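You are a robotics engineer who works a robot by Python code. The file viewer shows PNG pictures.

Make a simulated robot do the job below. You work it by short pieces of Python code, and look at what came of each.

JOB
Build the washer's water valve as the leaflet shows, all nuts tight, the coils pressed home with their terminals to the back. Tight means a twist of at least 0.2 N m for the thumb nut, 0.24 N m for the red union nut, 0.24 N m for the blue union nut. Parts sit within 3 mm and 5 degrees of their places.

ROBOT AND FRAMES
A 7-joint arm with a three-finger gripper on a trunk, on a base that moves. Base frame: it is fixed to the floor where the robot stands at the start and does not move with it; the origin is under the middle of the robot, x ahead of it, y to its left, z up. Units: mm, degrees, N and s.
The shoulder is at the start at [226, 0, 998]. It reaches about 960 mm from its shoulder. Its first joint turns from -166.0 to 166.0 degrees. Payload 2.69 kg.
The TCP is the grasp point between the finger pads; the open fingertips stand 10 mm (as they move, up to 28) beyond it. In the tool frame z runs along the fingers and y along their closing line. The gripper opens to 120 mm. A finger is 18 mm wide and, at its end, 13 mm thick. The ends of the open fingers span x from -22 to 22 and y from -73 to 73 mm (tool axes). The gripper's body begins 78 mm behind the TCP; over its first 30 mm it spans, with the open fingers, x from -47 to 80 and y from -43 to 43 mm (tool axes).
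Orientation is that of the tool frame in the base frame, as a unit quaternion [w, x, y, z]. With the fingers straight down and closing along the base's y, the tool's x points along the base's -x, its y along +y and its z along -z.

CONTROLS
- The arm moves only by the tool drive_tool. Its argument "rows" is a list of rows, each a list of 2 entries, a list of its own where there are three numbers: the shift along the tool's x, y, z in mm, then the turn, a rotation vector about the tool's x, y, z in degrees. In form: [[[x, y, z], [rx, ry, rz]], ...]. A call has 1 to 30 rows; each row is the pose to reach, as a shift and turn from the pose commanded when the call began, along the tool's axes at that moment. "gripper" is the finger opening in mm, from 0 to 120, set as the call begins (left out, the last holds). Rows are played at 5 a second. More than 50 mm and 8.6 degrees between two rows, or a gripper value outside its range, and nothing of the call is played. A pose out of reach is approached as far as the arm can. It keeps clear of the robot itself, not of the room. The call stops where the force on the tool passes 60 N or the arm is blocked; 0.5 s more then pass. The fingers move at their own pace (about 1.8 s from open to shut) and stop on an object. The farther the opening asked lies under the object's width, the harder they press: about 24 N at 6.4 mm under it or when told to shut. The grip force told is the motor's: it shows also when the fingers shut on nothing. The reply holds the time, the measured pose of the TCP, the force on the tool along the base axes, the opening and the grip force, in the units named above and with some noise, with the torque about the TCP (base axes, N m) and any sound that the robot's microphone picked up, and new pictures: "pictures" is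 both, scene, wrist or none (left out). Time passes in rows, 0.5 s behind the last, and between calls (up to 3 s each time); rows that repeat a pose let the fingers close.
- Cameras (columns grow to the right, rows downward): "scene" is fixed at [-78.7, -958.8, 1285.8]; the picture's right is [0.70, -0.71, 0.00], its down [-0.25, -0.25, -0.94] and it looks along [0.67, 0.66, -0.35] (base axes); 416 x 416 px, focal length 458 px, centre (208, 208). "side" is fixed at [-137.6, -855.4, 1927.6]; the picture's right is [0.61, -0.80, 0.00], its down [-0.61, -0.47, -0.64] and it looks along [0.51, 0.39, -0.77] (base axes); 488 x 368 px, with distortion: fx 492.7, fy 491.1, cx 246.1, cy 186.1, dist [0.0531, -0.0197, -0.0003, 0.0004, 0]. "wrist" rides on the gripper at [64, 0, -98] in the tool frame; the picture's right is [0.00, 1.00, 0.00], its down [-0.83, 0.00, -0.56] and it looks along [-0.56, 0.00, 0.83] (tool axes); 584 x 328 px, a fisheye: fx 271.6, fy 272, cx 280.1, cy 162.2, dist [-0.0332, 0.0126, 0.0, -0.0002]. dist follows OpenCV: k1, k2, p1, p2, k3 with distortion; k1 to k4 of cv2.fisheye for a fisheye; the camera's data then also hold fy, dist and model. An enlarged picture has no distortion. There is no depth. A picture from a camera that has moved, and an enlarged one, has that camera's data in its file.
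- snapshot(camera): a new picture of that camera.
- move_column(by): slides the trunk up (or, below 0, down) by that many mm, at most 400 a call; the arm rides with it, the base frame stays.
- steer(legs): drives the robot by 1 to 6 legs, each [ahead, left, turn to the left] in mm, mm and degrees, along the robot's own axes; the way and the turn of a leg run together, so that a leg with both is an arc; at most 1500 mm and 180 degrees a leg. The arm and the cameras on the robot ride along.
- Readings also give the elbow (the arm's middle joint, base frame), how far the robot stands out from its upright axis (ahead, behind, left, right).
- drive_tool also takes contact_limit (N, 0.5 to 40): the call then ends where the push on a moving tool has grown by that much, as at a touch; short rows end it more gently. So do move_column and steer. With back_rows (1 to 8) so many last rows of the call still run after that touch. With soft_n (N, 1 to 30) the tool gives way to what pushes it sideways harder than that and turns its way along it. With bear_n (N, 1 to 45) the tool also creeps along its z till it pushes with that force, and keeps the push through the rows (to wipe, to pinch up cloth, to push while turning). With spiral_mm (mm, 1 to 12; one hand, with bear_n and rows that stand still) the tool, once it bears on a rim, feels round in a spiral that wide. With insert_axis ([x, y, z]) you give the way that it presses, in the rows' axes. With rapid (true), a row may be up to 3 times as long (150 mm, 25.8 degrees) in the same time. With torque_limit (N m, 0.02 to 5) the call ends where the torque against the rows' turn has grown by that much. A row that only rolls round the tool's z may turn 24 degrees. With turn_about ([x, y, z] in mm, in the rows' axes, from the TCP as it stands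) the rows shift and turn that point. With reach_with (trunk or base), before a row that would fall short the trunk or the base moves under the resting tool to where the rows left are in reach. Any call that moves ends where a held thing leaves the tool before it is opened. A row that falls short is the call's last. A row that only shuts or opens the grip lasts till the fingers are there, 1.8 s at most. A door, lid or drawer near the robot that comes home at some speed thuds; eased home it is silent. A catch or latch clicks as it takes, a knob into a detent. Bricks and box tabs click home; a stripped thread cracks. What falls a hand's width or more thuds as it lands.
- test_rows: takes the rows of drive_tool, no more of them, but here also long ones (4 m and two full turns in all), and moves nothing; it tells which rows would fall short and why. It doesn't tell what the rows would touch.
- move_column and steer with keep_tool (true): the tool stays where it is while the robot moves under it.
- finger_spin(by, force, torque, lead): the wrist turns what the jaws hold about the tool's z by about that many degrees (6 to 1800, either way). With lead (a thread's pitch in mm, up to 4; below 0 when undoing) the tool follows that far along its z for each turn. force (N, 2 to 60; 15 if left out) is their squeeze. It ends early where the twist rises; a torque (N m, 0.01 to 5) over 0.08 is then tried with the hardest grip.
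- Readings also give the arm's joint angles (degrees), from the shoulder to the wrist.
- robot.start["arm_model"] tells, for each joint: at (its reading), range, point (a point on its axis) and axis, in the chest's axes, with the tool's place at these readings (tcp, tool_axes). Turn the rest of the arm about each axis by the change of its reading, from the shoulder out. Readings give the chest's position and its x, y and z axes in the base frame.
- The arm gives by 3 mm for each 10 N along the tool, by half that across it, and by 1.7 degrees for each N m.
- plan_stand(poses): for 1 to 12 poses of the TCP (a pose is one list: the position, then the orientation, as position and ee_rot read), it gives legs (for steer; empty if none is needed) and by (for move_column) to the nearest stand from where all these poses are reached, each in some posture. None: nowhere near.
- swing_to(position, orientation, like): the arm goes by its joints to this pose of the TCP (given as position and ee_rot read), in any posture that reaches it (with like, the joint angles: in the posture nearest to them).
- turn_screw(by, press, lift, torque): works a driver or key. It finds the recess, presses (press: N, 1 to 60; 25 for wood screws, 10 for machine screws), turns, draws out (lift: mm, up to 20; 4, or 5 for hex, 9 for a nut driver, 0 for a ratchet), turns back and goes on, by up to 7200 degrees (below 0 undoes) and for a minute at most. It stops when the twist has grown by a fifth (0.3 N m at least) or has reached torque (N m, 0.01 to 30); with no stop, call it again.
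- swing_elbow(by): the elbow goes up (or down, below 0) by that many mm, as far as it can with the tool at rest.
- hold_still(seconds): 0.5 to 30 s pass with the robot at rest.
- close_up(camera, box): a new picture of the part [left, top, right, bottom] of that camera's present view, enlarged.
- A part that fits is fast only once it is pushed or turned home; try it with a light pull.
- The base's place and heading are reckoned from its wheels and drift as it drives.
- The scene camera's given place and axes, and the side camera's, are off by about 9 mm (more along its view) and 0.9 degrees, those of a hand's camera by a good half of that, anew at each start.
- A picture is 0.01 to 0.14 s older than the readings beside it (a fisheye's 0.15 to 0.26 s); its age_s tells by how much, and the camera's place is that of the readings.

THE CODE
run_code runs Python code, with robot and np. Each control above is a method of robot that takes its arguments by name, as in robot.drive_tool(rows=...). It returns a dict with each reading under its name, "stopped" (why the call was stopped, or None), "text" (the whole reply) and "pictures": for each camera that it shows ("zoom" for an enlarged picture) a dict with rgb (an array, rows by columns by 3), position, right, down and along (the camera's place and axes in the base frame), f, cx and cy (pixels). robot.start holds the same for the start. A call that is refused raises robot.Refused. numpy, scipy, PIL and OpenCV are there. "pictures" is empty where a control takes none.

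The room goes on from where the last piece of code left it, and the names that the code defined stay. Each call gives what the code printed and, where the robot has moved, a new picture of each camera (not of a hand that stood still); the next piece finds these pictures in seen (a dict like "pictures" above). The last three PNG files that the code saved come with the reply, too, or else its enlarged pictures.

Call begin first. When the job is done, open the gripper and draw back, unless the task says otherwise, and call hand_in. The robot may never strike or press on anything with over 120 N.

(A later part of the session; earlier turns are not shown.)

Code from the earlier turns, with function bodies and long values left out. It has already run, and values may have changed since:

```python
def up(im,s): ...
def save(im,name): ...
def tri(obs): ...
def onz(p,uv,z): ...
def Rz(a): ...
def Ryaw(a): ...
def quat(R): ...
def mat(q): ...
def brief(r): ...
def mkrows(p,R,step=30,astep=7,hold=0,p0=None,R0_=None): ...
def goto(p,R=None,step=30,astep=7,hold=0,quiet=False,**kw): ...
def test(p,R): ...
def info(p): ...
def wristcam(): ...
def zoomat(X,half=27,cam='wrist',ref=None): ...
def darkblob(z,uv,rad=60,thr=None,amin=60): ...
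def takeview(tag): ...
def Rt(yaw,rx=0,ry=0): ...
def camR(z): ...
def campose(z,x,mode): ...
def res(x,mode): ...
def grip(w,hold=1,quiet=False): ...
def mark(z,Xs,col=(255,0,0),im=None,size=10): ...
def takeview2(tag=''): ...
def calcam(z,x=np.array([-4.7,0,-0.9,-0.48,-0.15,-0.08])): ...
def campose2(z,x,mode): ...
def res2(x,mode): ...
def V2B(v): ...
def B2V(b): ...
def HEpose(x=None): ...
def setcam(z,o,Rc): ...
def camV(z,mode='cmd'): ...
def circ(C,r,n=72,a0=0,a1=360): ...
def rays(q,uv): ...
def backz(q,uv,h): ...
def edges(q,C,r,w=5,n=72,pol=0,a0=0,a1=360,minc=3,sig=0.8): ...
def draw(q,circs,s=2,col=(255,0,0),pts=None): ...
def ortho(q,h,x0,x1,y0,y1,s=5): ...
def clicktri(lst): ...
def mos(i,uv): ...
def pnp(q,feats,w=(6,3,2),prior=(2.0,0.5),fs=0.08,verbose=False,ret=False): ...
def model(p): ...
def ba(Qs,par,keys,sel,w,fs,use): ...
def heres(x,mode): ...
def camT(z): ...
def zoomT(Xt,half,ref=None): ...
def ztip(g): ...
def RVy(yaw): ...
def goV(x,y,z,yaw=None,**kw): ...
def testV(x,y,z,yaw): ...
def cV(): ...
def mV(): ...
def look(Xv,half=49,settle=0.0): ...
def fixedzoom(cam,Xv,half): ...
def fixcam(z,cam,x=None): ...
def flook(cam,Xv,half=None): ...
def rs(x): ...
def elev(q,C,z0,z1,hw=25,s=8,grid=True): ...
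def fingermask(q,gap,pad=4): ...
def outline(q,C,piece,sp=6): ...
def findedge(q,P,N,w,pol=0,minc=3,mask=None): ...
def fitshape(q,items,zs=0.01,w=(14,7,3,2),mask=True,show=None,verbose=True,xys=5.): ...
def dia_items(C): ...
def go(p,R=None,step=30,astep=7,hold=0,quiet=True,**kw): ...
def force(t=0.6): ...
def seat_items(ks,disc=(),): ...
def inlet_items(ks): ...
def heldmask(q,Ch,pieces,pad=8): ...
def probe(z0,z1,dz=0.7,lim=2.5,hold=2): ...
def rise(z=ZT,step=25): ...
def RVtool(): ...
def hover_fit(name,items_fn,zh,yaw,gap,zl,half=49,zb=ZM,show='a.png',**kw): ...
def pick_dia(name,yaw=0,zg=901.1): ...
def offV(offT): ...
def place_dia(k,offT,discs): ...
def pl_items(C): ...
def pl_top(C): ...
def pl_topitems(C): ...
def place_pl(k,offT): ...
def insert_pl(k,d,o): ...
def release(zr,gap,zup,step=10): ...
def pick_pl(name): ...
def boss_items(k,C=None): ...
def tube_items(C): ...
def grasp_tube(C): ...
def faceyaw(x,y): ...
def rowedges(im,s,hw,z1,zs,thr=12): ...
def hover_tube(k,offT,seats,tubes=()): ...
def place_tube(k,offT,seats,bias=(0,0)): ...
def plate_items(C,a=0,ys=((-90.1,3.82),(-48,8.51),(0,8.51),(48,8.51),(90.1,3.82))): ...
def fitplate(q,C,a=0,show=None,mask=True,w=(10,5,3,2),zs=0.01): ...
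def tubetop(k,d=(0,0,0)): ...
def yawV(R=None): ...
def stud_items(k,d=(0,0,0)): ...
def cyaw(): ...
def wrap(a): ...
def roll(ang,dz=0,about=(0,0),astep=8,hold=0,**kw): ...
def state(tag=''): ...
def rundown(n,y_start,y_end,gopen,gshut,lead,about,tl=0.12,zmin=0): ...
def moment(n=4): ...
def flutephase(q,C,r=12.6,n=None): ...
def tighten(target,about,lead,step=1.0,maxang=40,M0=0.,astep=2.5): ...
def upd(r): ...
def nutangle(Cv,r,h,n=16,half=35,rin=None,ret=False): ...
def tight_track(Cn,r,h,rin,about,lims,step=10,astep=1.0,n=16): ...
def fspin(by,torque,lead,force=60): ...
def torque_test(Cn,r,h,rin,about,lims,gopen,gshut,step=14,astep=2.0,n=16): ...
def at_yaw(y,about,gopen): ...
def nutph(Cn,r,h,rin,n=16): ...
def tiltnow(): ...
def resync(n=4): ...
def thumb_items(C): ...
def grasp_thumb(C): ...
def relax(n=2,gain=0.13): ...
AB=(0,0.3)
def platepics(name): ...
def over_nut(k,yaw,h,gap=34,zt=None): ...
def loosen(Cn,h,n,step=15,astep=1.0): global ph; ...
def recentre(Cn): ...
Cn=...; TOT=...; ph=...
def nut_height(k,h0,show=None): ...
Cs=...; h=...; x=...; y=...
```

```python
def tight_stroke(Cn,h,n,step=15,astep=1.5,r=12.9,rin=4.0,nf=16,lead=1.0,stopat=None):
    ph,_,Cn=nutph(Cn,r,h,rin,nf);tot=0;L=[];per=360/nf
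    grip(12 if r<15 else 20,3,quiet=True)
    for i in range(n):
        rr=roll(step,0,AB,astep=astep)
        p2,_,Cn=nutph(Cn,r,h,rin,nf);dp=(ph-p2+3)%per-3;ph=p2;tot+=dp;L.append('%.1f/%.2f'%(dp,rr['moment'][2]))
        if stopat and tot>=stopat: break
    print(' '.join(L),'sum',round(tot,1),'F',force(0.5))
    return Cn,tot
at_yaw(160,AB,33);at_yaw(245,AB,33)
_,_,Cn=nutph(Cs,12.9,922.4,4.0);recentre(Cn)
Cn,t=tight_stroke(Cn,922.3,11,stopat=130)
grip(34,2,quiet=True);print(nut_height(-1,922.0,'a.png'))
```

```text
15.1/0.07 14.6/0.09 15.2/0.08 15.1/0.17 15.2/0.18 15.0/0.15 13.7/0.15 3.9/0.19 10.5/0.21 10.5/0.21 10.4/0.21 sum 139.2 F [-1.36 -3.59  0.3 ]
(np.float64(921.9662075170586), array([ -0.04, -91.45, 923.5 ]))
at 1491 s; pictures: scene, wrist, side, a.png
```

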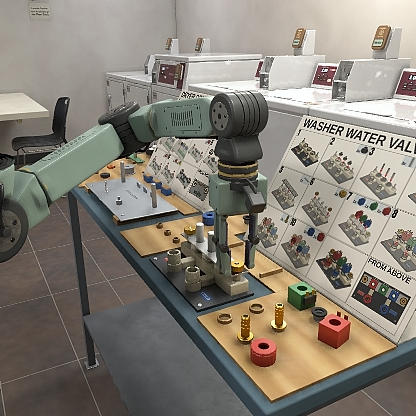

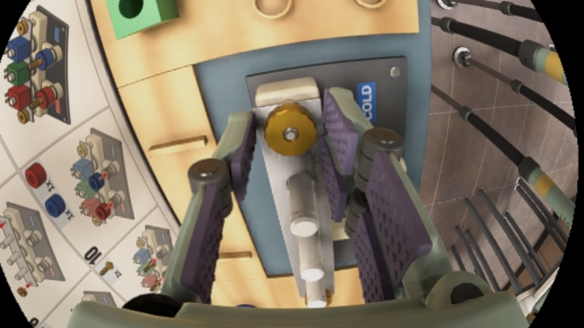

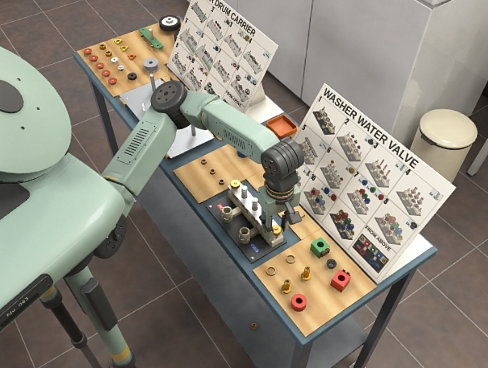

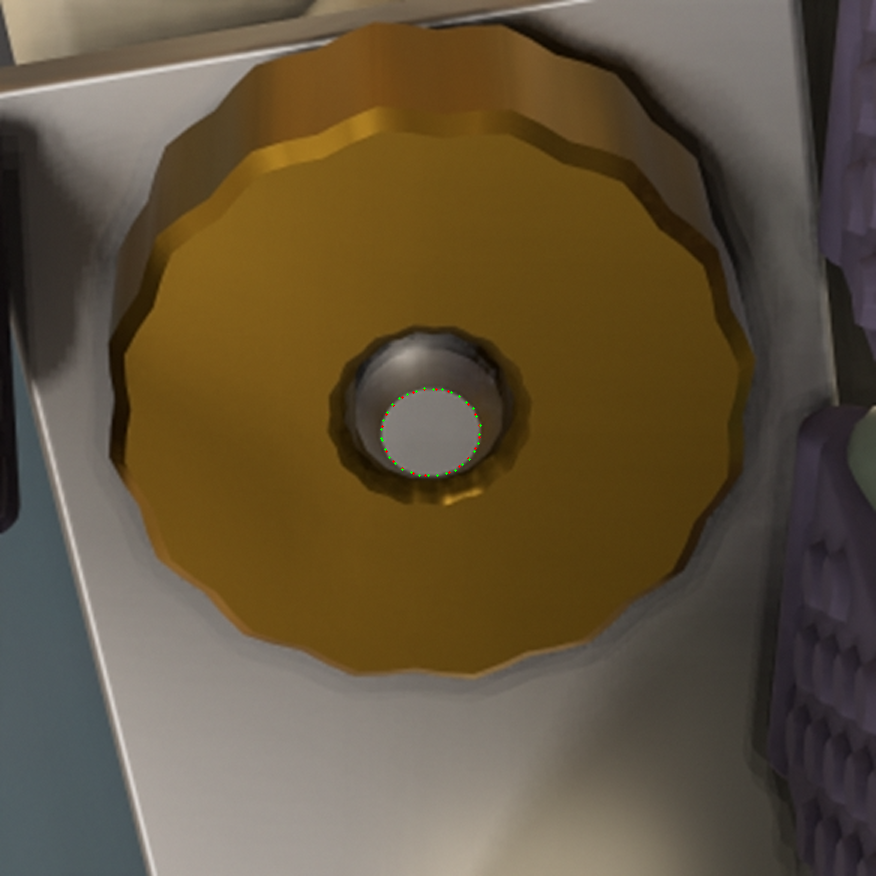

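```python
def leave_nut():
    grip(34,2,quiet=True);x,y,z=cV();goV(x,y,985,step=10);rise()
leave_nut();goV(0,40,1012,100)
C=over_nut(1,108,922.3,zt=939.3);print(nut_height(1,922.3))
Cn,t=tight_stroke(C,922.2,10)
grip(34,2,quiet=True);print(nut_height(1,922.0,'a.png'))
```

```text
fit shift [ 0.11 -1.34  0.  ] n 157 inl 0.6 bias px -0.15
fit shift [-0.37 -0.37 -0.  ] n 151 inl 0.62 bias px 0.3
(np.float64(922.2286526158609), array([ -0.15,  88.84, 923.5 ]))
-0.5/0.15 5.9/0.17 14.1/0.25 13.4/0.24 2.9/0.16 2.1/0.16 6.5/0.17 1.7/0.20 2.8/0.26 2.7/0.15 sum 51.6 F [-3.78  1.93  0.  ]
(np.float64(922.2588824405768), array([ -0.74,  89.09, 923.5 ]))
at 1542 s; pictures: scene, wrist, side, a.png
```

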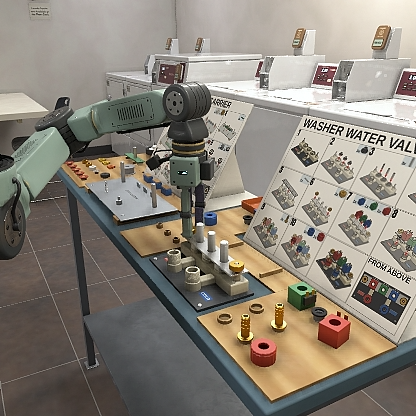

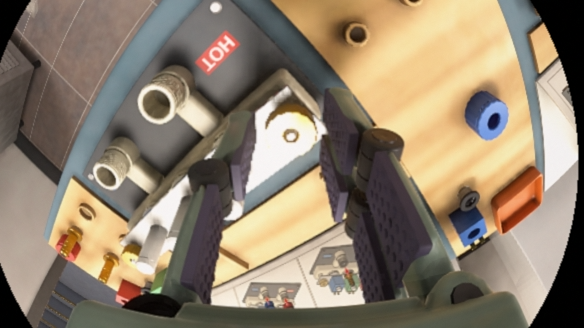

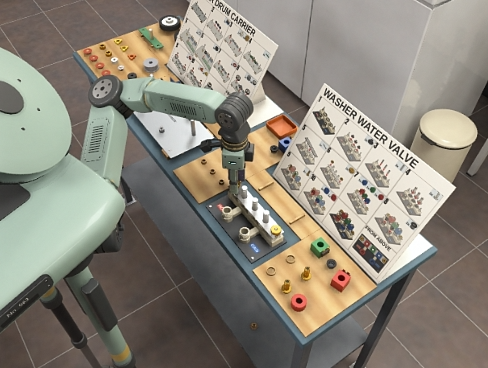

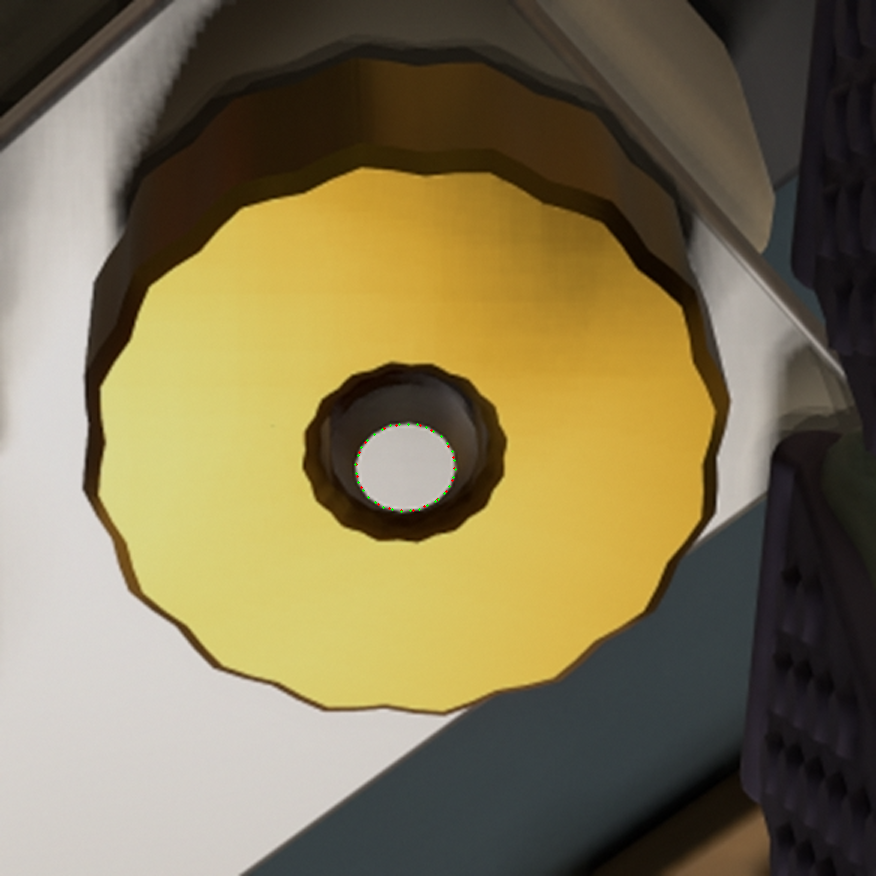

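```python
leave_nut();goV(0,0,1012,0,gripper=100,hold=2);goV(-10,0,1030,0,hold=3)
platepics('b.png')
q=look([-5,0,905],120,0.9);save(up(q['rgb'],2),'a.png')
d=fitshape(q,inlet_items([1,-1]),w=(8,4,2));print(d)
ims=[]
for k in(1,0,-1):
    qq=look([0,48*k,915],30);ims.append(qq['rgb'])
save(np.hstack(ims),'c.png')
```

```text
fit shift [-0.38 -1.54 -0.  ] n 51 inl 0.73 bias px 0.37
[-0.38 -1.54 -0.  ]
at 1548 s; pictures: scene, wrist, side, b.png, a.png, c.png
```

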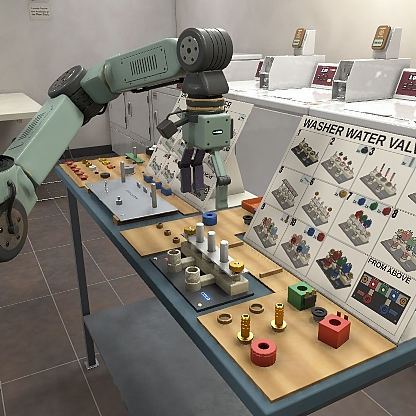

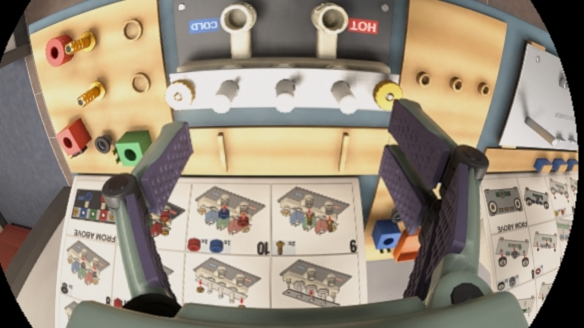

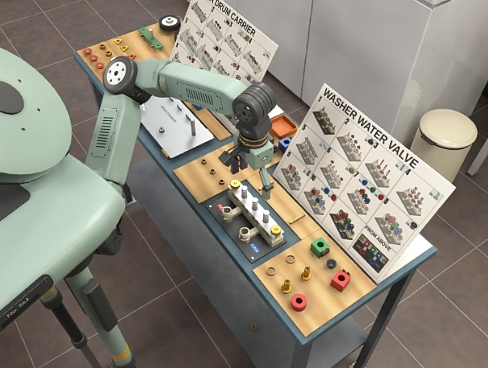

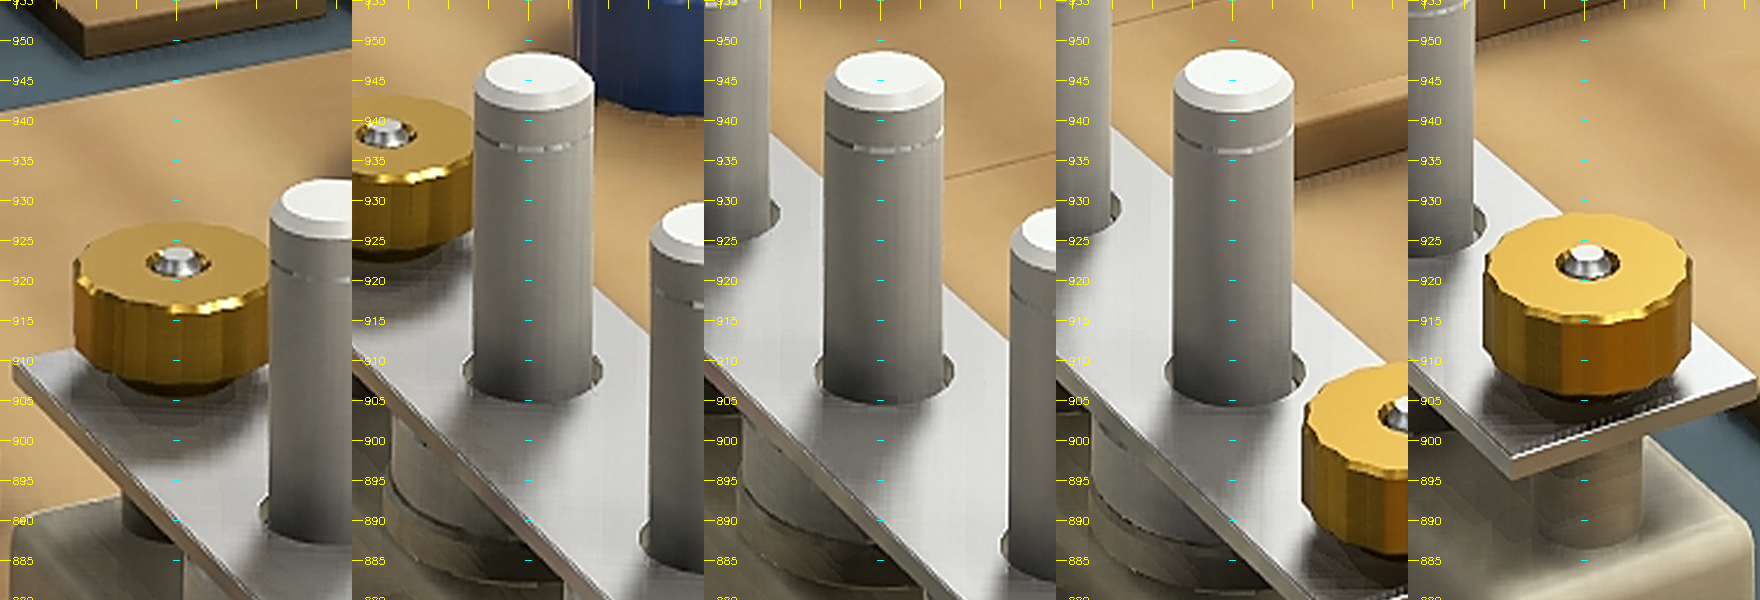

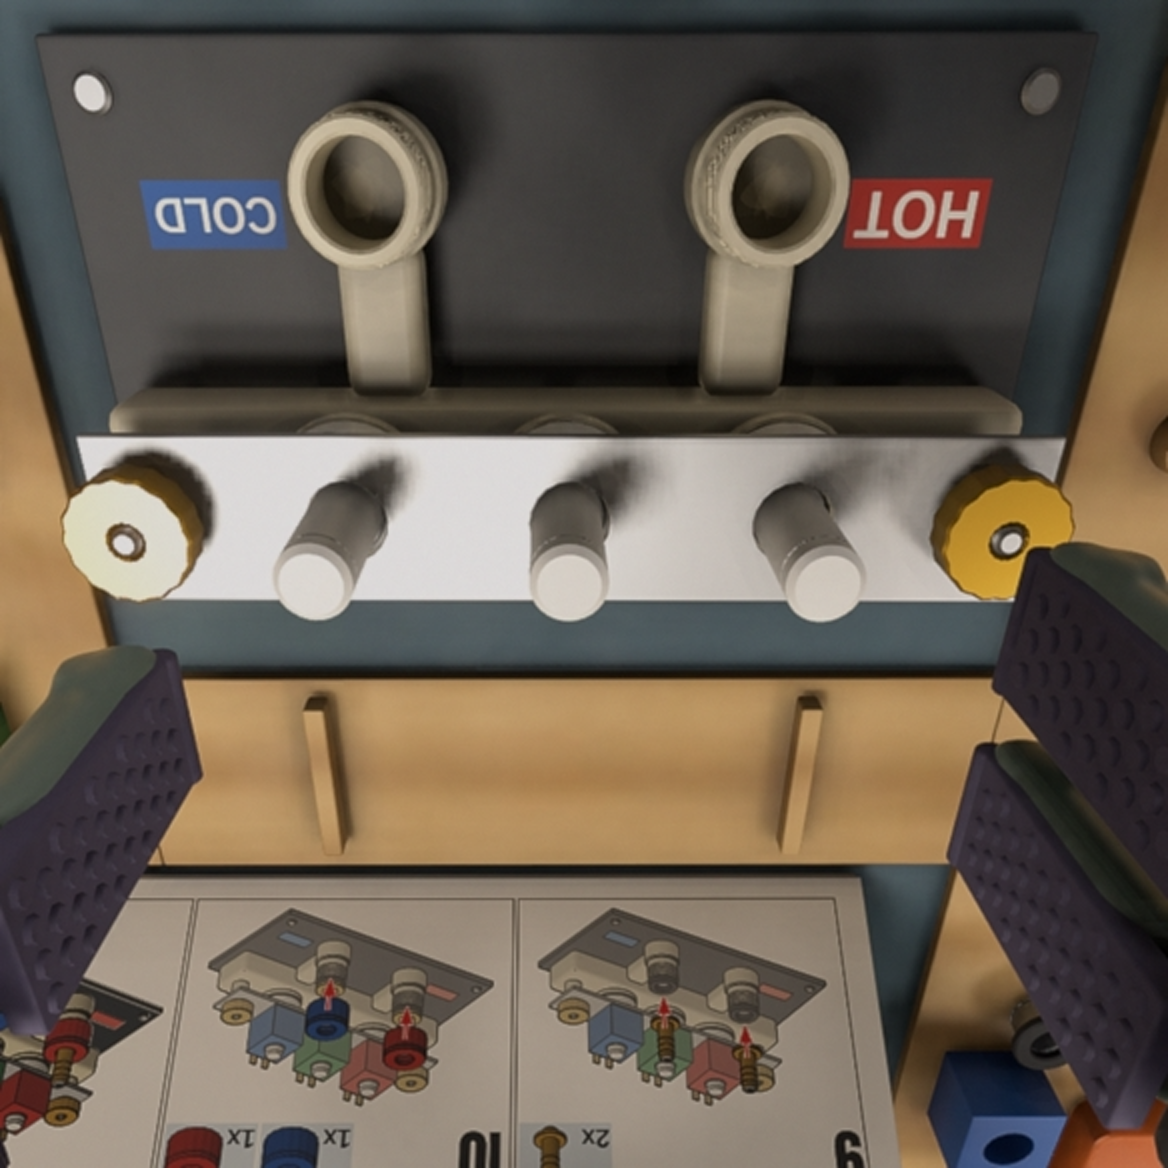

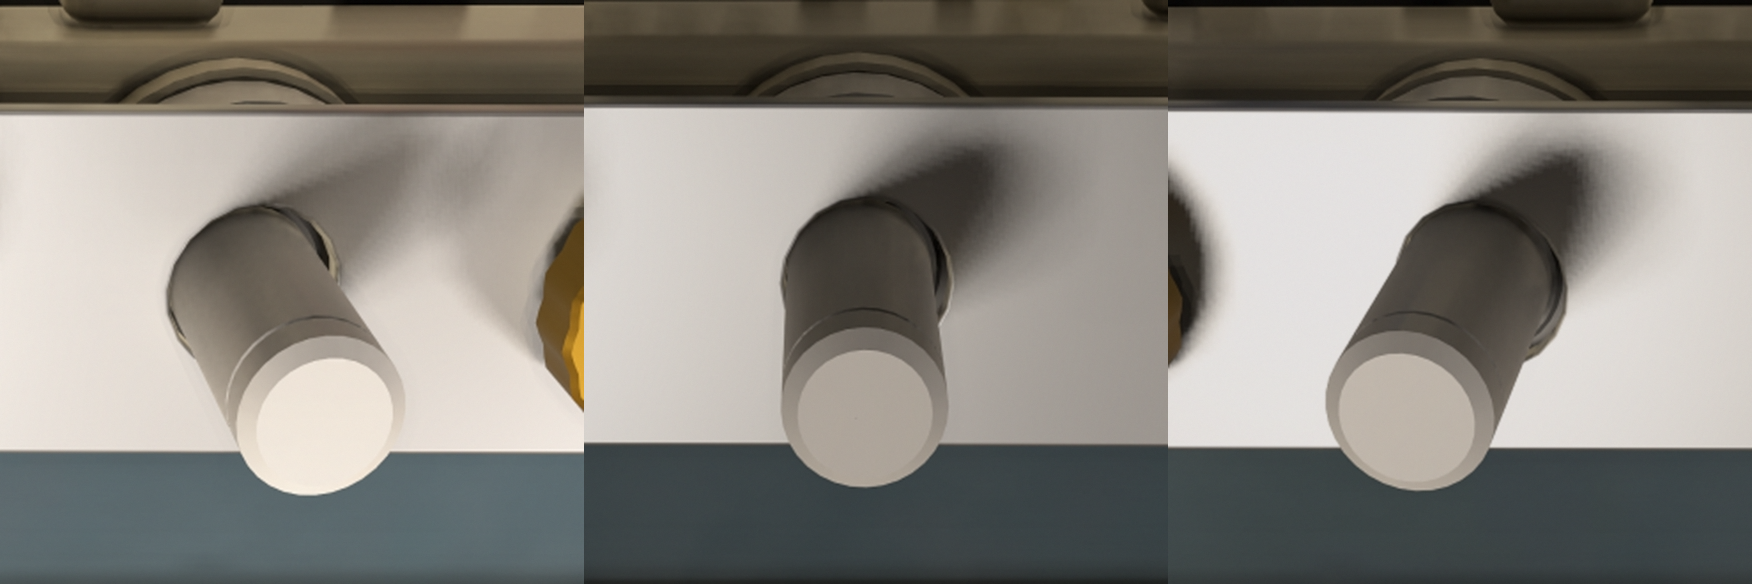

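```python
print(cV(), mV(), cyaw())
```

```text
[ -10.    0. 1030.] [ -10.89    0.97 1031.05] 1.4210854715202004e-14
at 1548 s; pictures: none, as the robot has not moved
```

```python
goV(-10,-20,1012,110)
Cc=over_nut(-1,225,922.0,gap=34,zt=939.2);print(Cc);state()
Cc,tot=tight_stroke(Cc,922.0,8);state()
```

```text
fit shift [0.77 0.43 0.  ] n 157 inl 0.59 bias px -0.21
fit shift [-0.58 -0.4   0.  ] n 168 inl 0.61 bias px -0.21
[  0.19 -89.97 922.  ]
 yaw -135.2 cmd z 939.2 meas z 939.6 F [ 0.5 -0.2  0.2] M [0.01, 0.0, 0.02] gap 33.4 gf 0.0 q7 -126.7
5.7/0.19 1.7/0.23 3.0/0.18 1.8/0.13 4.6/0.10 1.5/0.20 3.4/0.24 3.4/0.16 sum 25.0 F [-0.63 -3.57  0.  ]
 yaw -255.4 cmd z 939.2 meas z 938.0 F [-0.6 -3.6  0. ] M [-0.09, -0.03, 0.06] gap 24.8 gf 23.7 q7 -9.3
at 1593 s; pictures: scene, wrist, side, a.png
```

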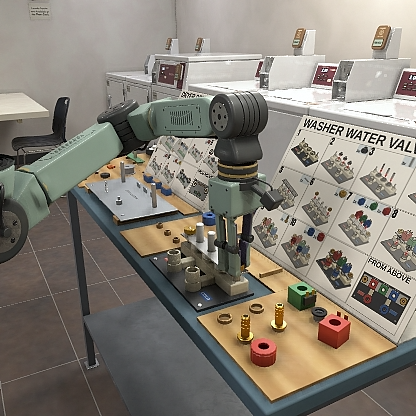

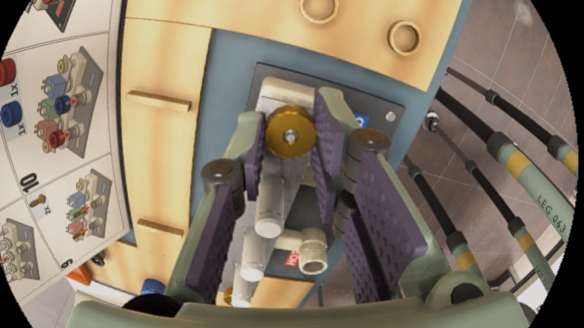

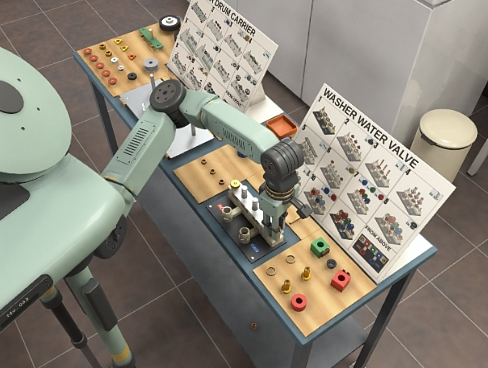

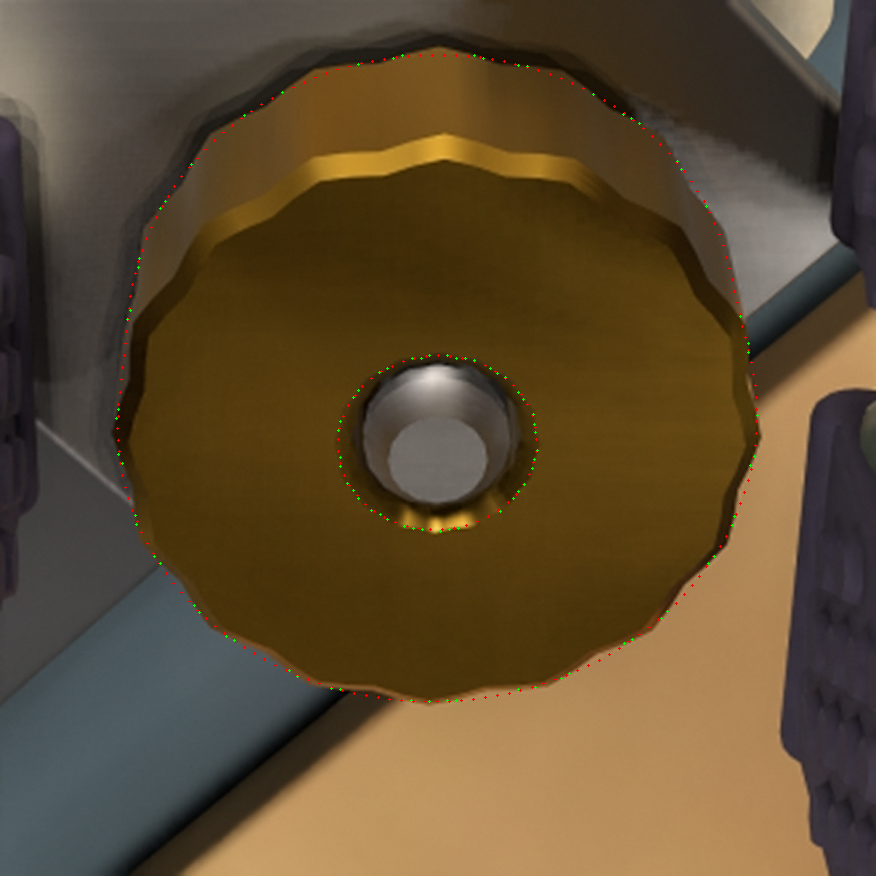

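```python
grip(34,2,quiet=True);roll(-(215-cyaw()%360),0,AB,contact_limit=6);print(cyaw())
ph,_,Cc=nutph(Cc,12.9,922.0,4.0);recentre(Cc);print(Cc)
Cc=torque_test(Cc,12.9,922.0,4.0,AB,[0.20,0.21,0.22,0.23,0.24],34,12,step=20,astep=3)
```

```text
-144.99999999999997
[ -0.58 -90.32 922.  ]
  >> stopped in row 3: the torque grew by the amount asked; the commanded pose is now the measured one
STOP stopped in row 3: the torque grew by the amount asked; the commanded pose is now the measured one turned 2.9
limit 0.20 m0 0.03 hand 2.9 nut 3.0 HIT Mz -0.1 F [-1.6 -0.4  0.4] yaw -148
  >> stopped in row 3: the torque grew by the amount asked; the commanded pose is now the measured one
STOP stopped in row 3: the torque grew by the amount asked; the commanded pose is now the measured one turned 3.2
limit 0.21 m0 -0.02 hand 3.2 nut 0.7 HIT Mz -0.08 F [ 1.1  1.3 -0.3] yaw -151
  >> stopped in row 3: the torque grew by the amount asked; the commanded pose is now the measured one
STOP stopped in row 3: the torque grew by the amount asked; the commanded pose is now the measured one turned 3.5
limit 0.22 m0 0.05 hand 3.5 nut 3.9 HIT Mz -0.04 F [0.4 0.8 0.1] yaw -155
limit 0.23 m0 0.09 hand 20.0 nut 1.7 no Mz 0.22 F [ 0.4  0.1 -0.1] yaw -175
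limit 0.24 m0 0.04 hand 20.0 nut 4.9 no Mz 0.11 F [ 1.3 -0.3 -0.1] yaw -195
at 1621 s; pictures: scene, wrist, side, 1880_zoom.png, 1882_zoom.png, 1887_zoom.png
```

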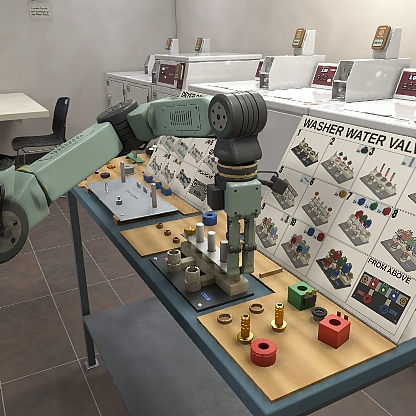

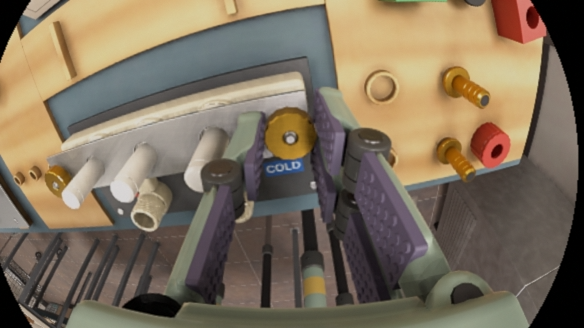

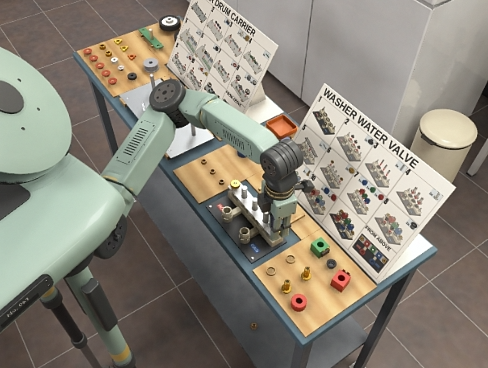

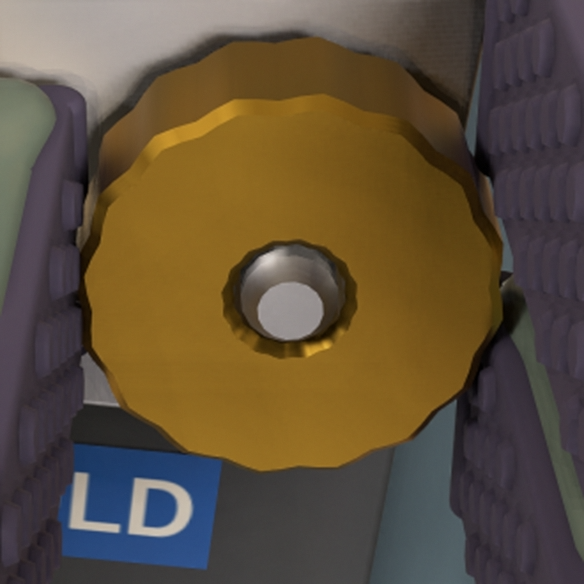

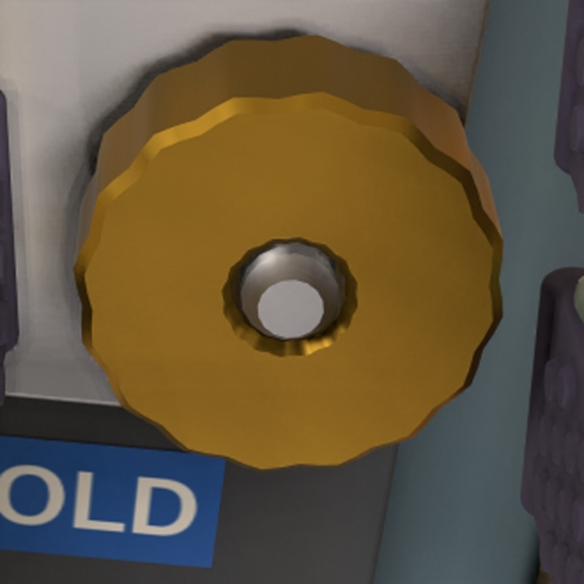

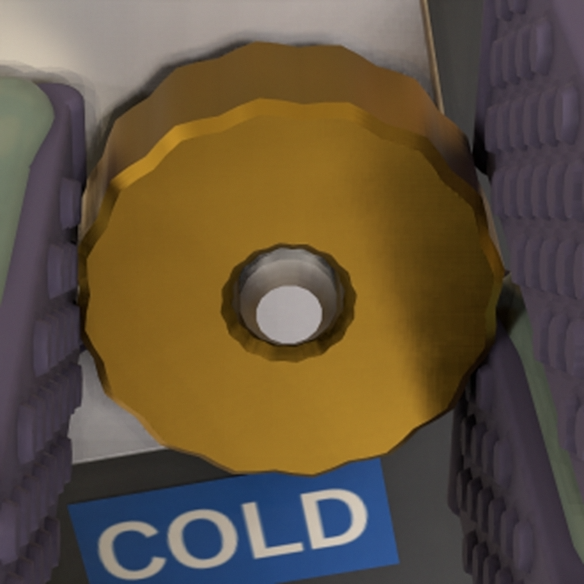

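```python
tiltnow()
grip(34,2,quiet=True);resync();roll(-(230-cyaw()%360),0,AB,contact_limit=6);print(cyaw())
ph,_,Cc=nutph(Cc,12.9,922.0,4.0);recentre(Cc);x,y,z=cV();goV(x,y,939.2,cyaw(),step=3);print(Cc,cV())
Cc,tot=tight_stroke(Cc,922.0,8,astep=1.0);state()
grip(34,2,quiet=True);print(nut_height(-1,922.0))
leave_nut()
```

```text
resync [-0.75  0.67 -0.43] [ 0.01 -0.23  0.37]
-130.00034897194647
[ -1.57 -90.22 922.  ] [ -1.8  -90.03 939.2 ]
3.4/0.23 -0.4/0.29 2.7/0.16 2.2/0.19 2.5/0.12 1.3/0.13 1.9/0.04 0.3/0.16 sum 13.8 F [ 3.18 -1.07  0.3 ]
 yaw -250.3 cmd z 939.2 meas z 939.0 F [ 3.2 -1.1  0.3] M [-0.02, 0.01, 0.06] gap 25.5 gf 23.8 q7 -14.7
(np.float64(921.913957577721), array([ -0.54, -91.14, 923.5 ]))
at 1671 s; pictures: scene, wrist, side, 1922_zoom.png, 1925_zoom.png, 1929_zoom.png
```

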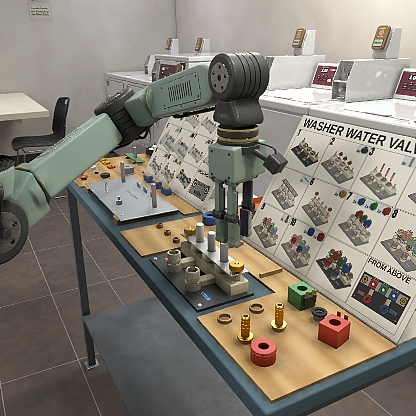

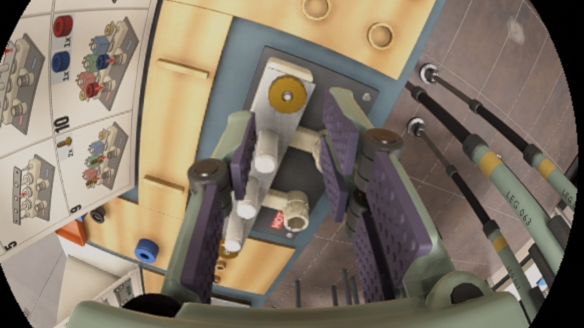

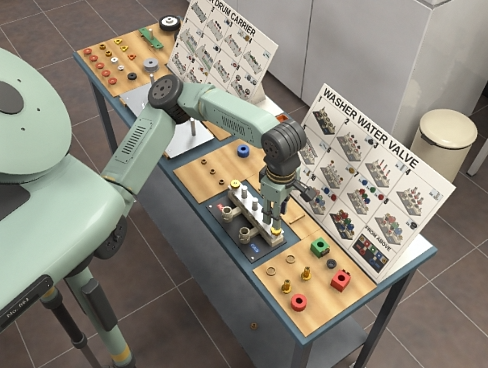

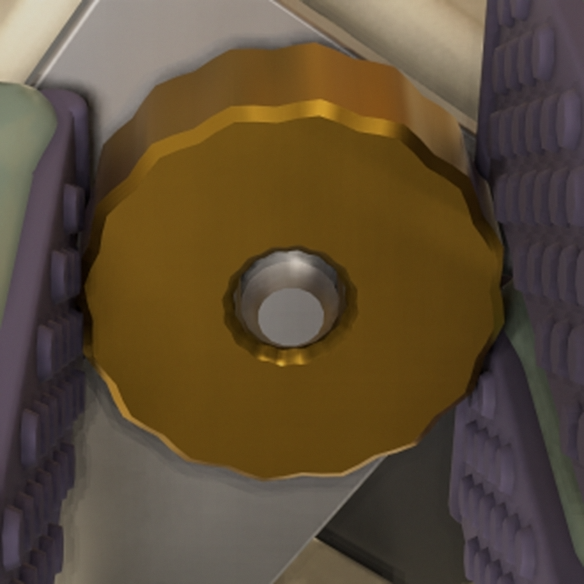

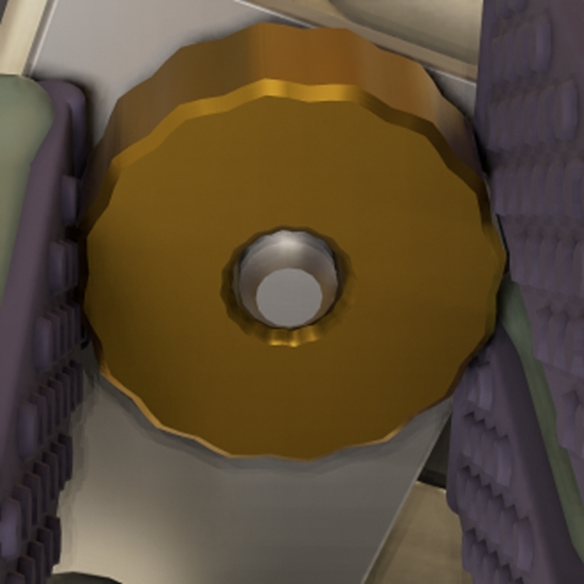

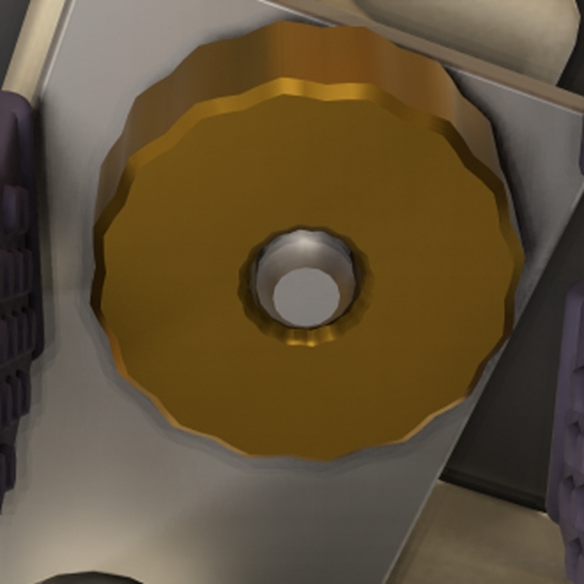

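```python
Ch=over_nut(1,100,922.2,gap=34,zt=939.4);print(Ch);state()
Ch,tot=tight_stroke(Ch,922.2,8,astep=1.0);state()
grip(34,2,quiet=True);print(nut_height(1,922.1))
```

```text
fit shift [-1.16 -0.81  0.  ] n 155 inl 0.63 bias px -0.03
fit shift [0.12 0.33 0.  ] n 162 inl 0.61 bias px 0.03
[ -1.04  89.52 922.2 ]
 yaw -260.5 cmd z 939.4 meas z 938.4 F [-1.   0.1  0. ] M [0.0, 0.0, 0.0] gap 33.9 gf 0.1 q7 16.2
3.7/0.23 -0.4/0.15 2.5/0.29 2.1/0.17 2.2/-0.02 3.0/0.11 0.8/0.16 3.6/0.23 sum 17.4 F [-0.22 -0.28 -3.  ]
 yaw -20.3 cmd z 939.4 meas z 940.1 F [-0.2 -0.3 -3. ] M [0.0, 0.05, 0.14] gap 25.3 gf 24.1 q7 135.3
(np.float64(922.1824527478751), array([ -1.98,  89.88, 923.5 ]))
at 1720 s; pictures: scene, wrist, side, a.png
```

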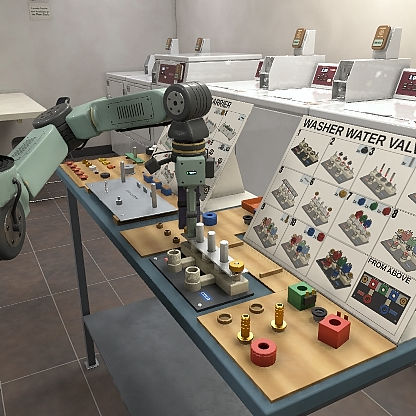

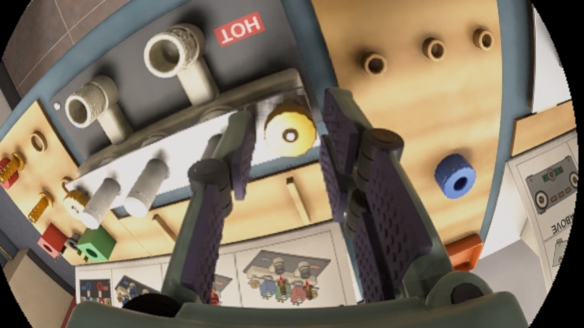

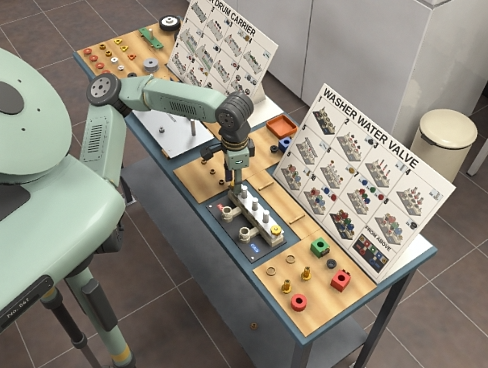

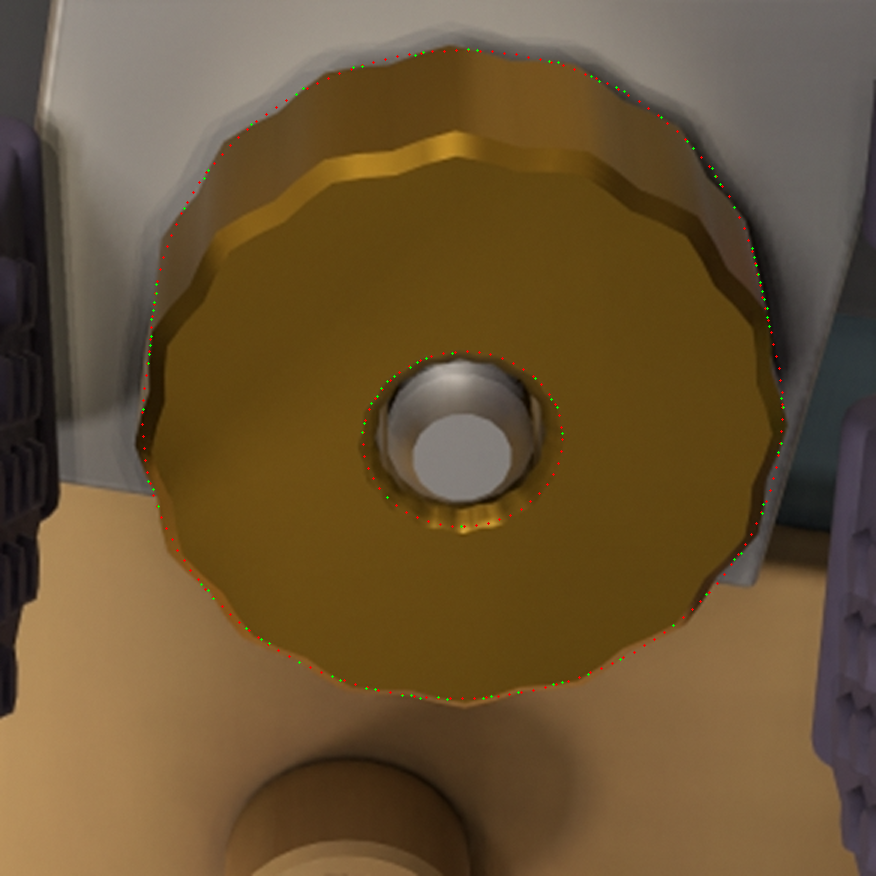

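```python
roll(-(100-cyaw()),0,AB,contact_limit=6);print(cyaw())
ph,_,Ch=nutph(Ch,12.9,922.2,4.0);recentre(Ch)
Ch,tot=tight_stroke(Ch,922.2,6,astep=1.0);state()
grip(34,2,quiet=True);roll(-(70-cyaw()),0,AB,contact_limit=6)
ph,_,Ch=nutph(Ch,12.9,922.2,4.0);recentre(Ch)
Ch=torque_test(Ch,12.9,922.2,4.0,AB,[0.21,0.22,0.23,0.24],34,12,step=20,astep=3)
```

```text
-260.00000000000006
1.6/0.20 -0.1/0.22 2.7/0.18 2.2/0.11 2.1/0.07 1.8/0.20 sum 10.3 F [ 0.31 -0.32  0.  ]
 yaw 10.0 cmd z 939.4 meas z 939.4 F [ 0.3 -0.3  0. ] M [0.01, -0.02, 0.09] gap 25.3 gf 23.6 q7 106.0
  >> stopped in row 5: the torque grew by the amount asked; the commanded pose is now the measured one
STOP stopped in row 5: the torque grew by the amount asked; the commanded pose is now the measured one turned 11.0
limit 0.21 m0 0.04 hand 11.0 nut 1.3 HIT Mz -0.07 F [-0.6  1.2 -0.3] yaw 59
limit 0.22 m0 0.08 hand 20.0 nut 3.0 no Mz 0.22 F [-0.4  0.2  1.2] yaw 39
limit 0.23 m0 0.06 hand 20.0 nut 3.6 no Mz 0.07 F [-2.6  1.   0.1] yaw 19
limit 0.24 m0 0.02 hand 20.0 nut 2.0 no Mz 0.1 F [ 0.3 -0.3  0.9] yaw -1
at 1783 s; pictures: scene, wrist, side, 2026_zoom.png, 2028_zoom.png, 2033_zoom.png
```

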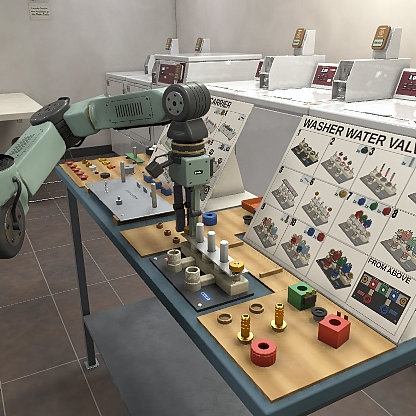

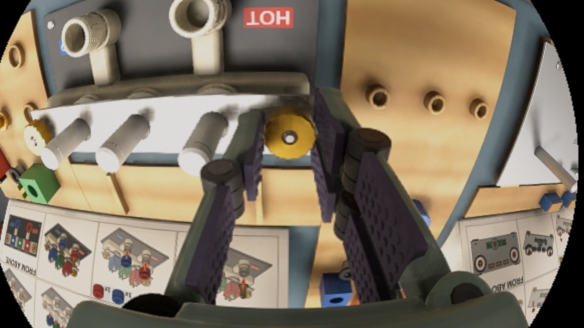

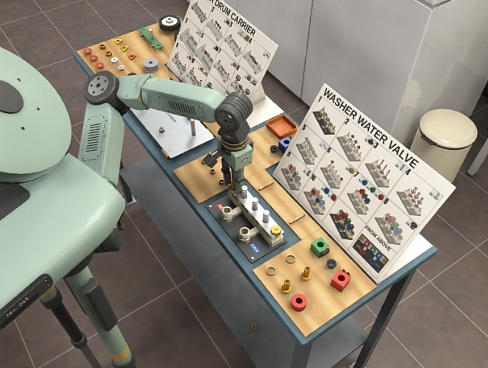

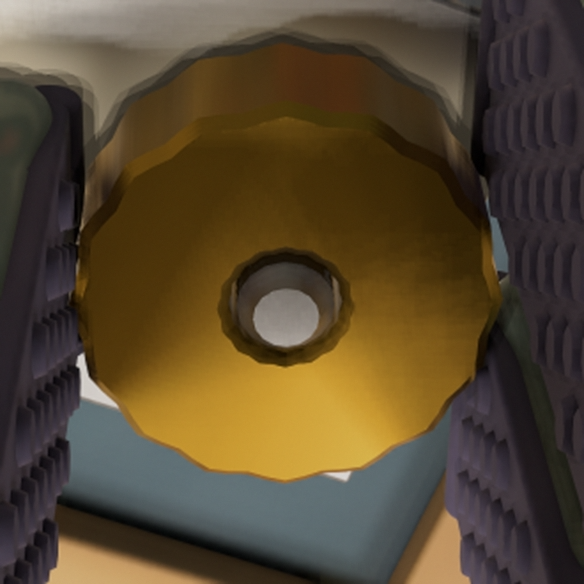

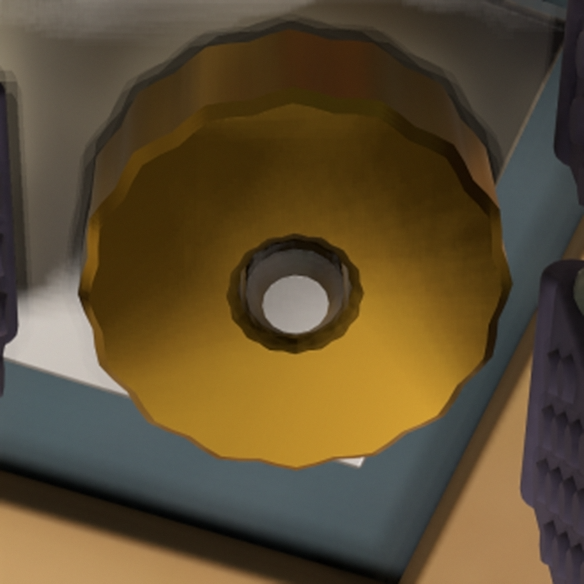

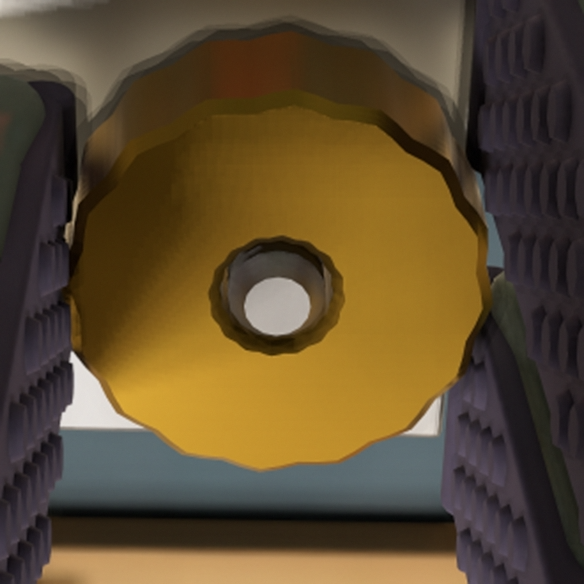

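```python
grip(34,2,quiet=True);resync();roll(-(60-cyaw()),0,AB,contact_limit=6)
ph,_,Ch=nutph(Ch,12.9,922.2,4.0);recentre(Ch);x,y,z=cV();goV(x,y,939.4,cyaw(),step=3)
ph,_,Ch=nutph(Ch,12.9,922.2,4.0)
r=fspin(40,0.23,1.0);print(r['text'])
p2,_,Ch=nutph(Ch,12.9,922.2,4.0);print('nut',(ph-p2+3)%22.5-3);state()
```

```text
resync [ 0.27  0.97 -0.17] [-0.11 -0.02  0.29]
  >> fingers rolled: 8.0
  >> strokes: 2
  >> stopped: the twist at the wrist rose to the torque asked for
hand turned 11.1 the twist at the wrist rose to the torque asked for
clock: 1803.6
position: [517.2, -326.7, 938.0]
ee_rot: [-0.001, -0.262, 0.965, -0.001]
contact_force: [0.7, 0.0, -0.4]
mean force: [0.29, 0.29, 0.02]
moment: [-0.03, 0.02, -0.01]
finger_gap: 38.0
grip_force: 0.0
joint angles: [-45.5, 109.1, 71.0, 121.3, 63.7, 95.2, 69.3]
elbow: [424.5, 19.8, 1122.9]
trunk travel left (down, up): [-574.0, 40.0]
robot x, y, heading: [-60.0, -195.5, 0.1]
stands out: [626.0, 306.0, 306.0, 306.0]
chest position: [66.8, -195.7, 996.3]
chest axes: [[1.0, -0.0002, 0.0], [0.0002, 1.0, 0.0], [0.0, 0.0, 1.0]]
fingers rolled: 8.0
strokes: 2
stopped: the twist at the wrist rose to the torque asked for
nut 0.4700209283996415
 yaw 48.3 cmd z 939.4 meas z 938.4 F [ 0.2 -0.8  0. ] M [-0.01, -0.02, -0.01] gap 38.0 gf 0.0 q7 69.3
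at 1805 s; pictures: scene, wrist, side, 2042_zoom.png, 2046_zoom.png, 2049_zoom.png
```

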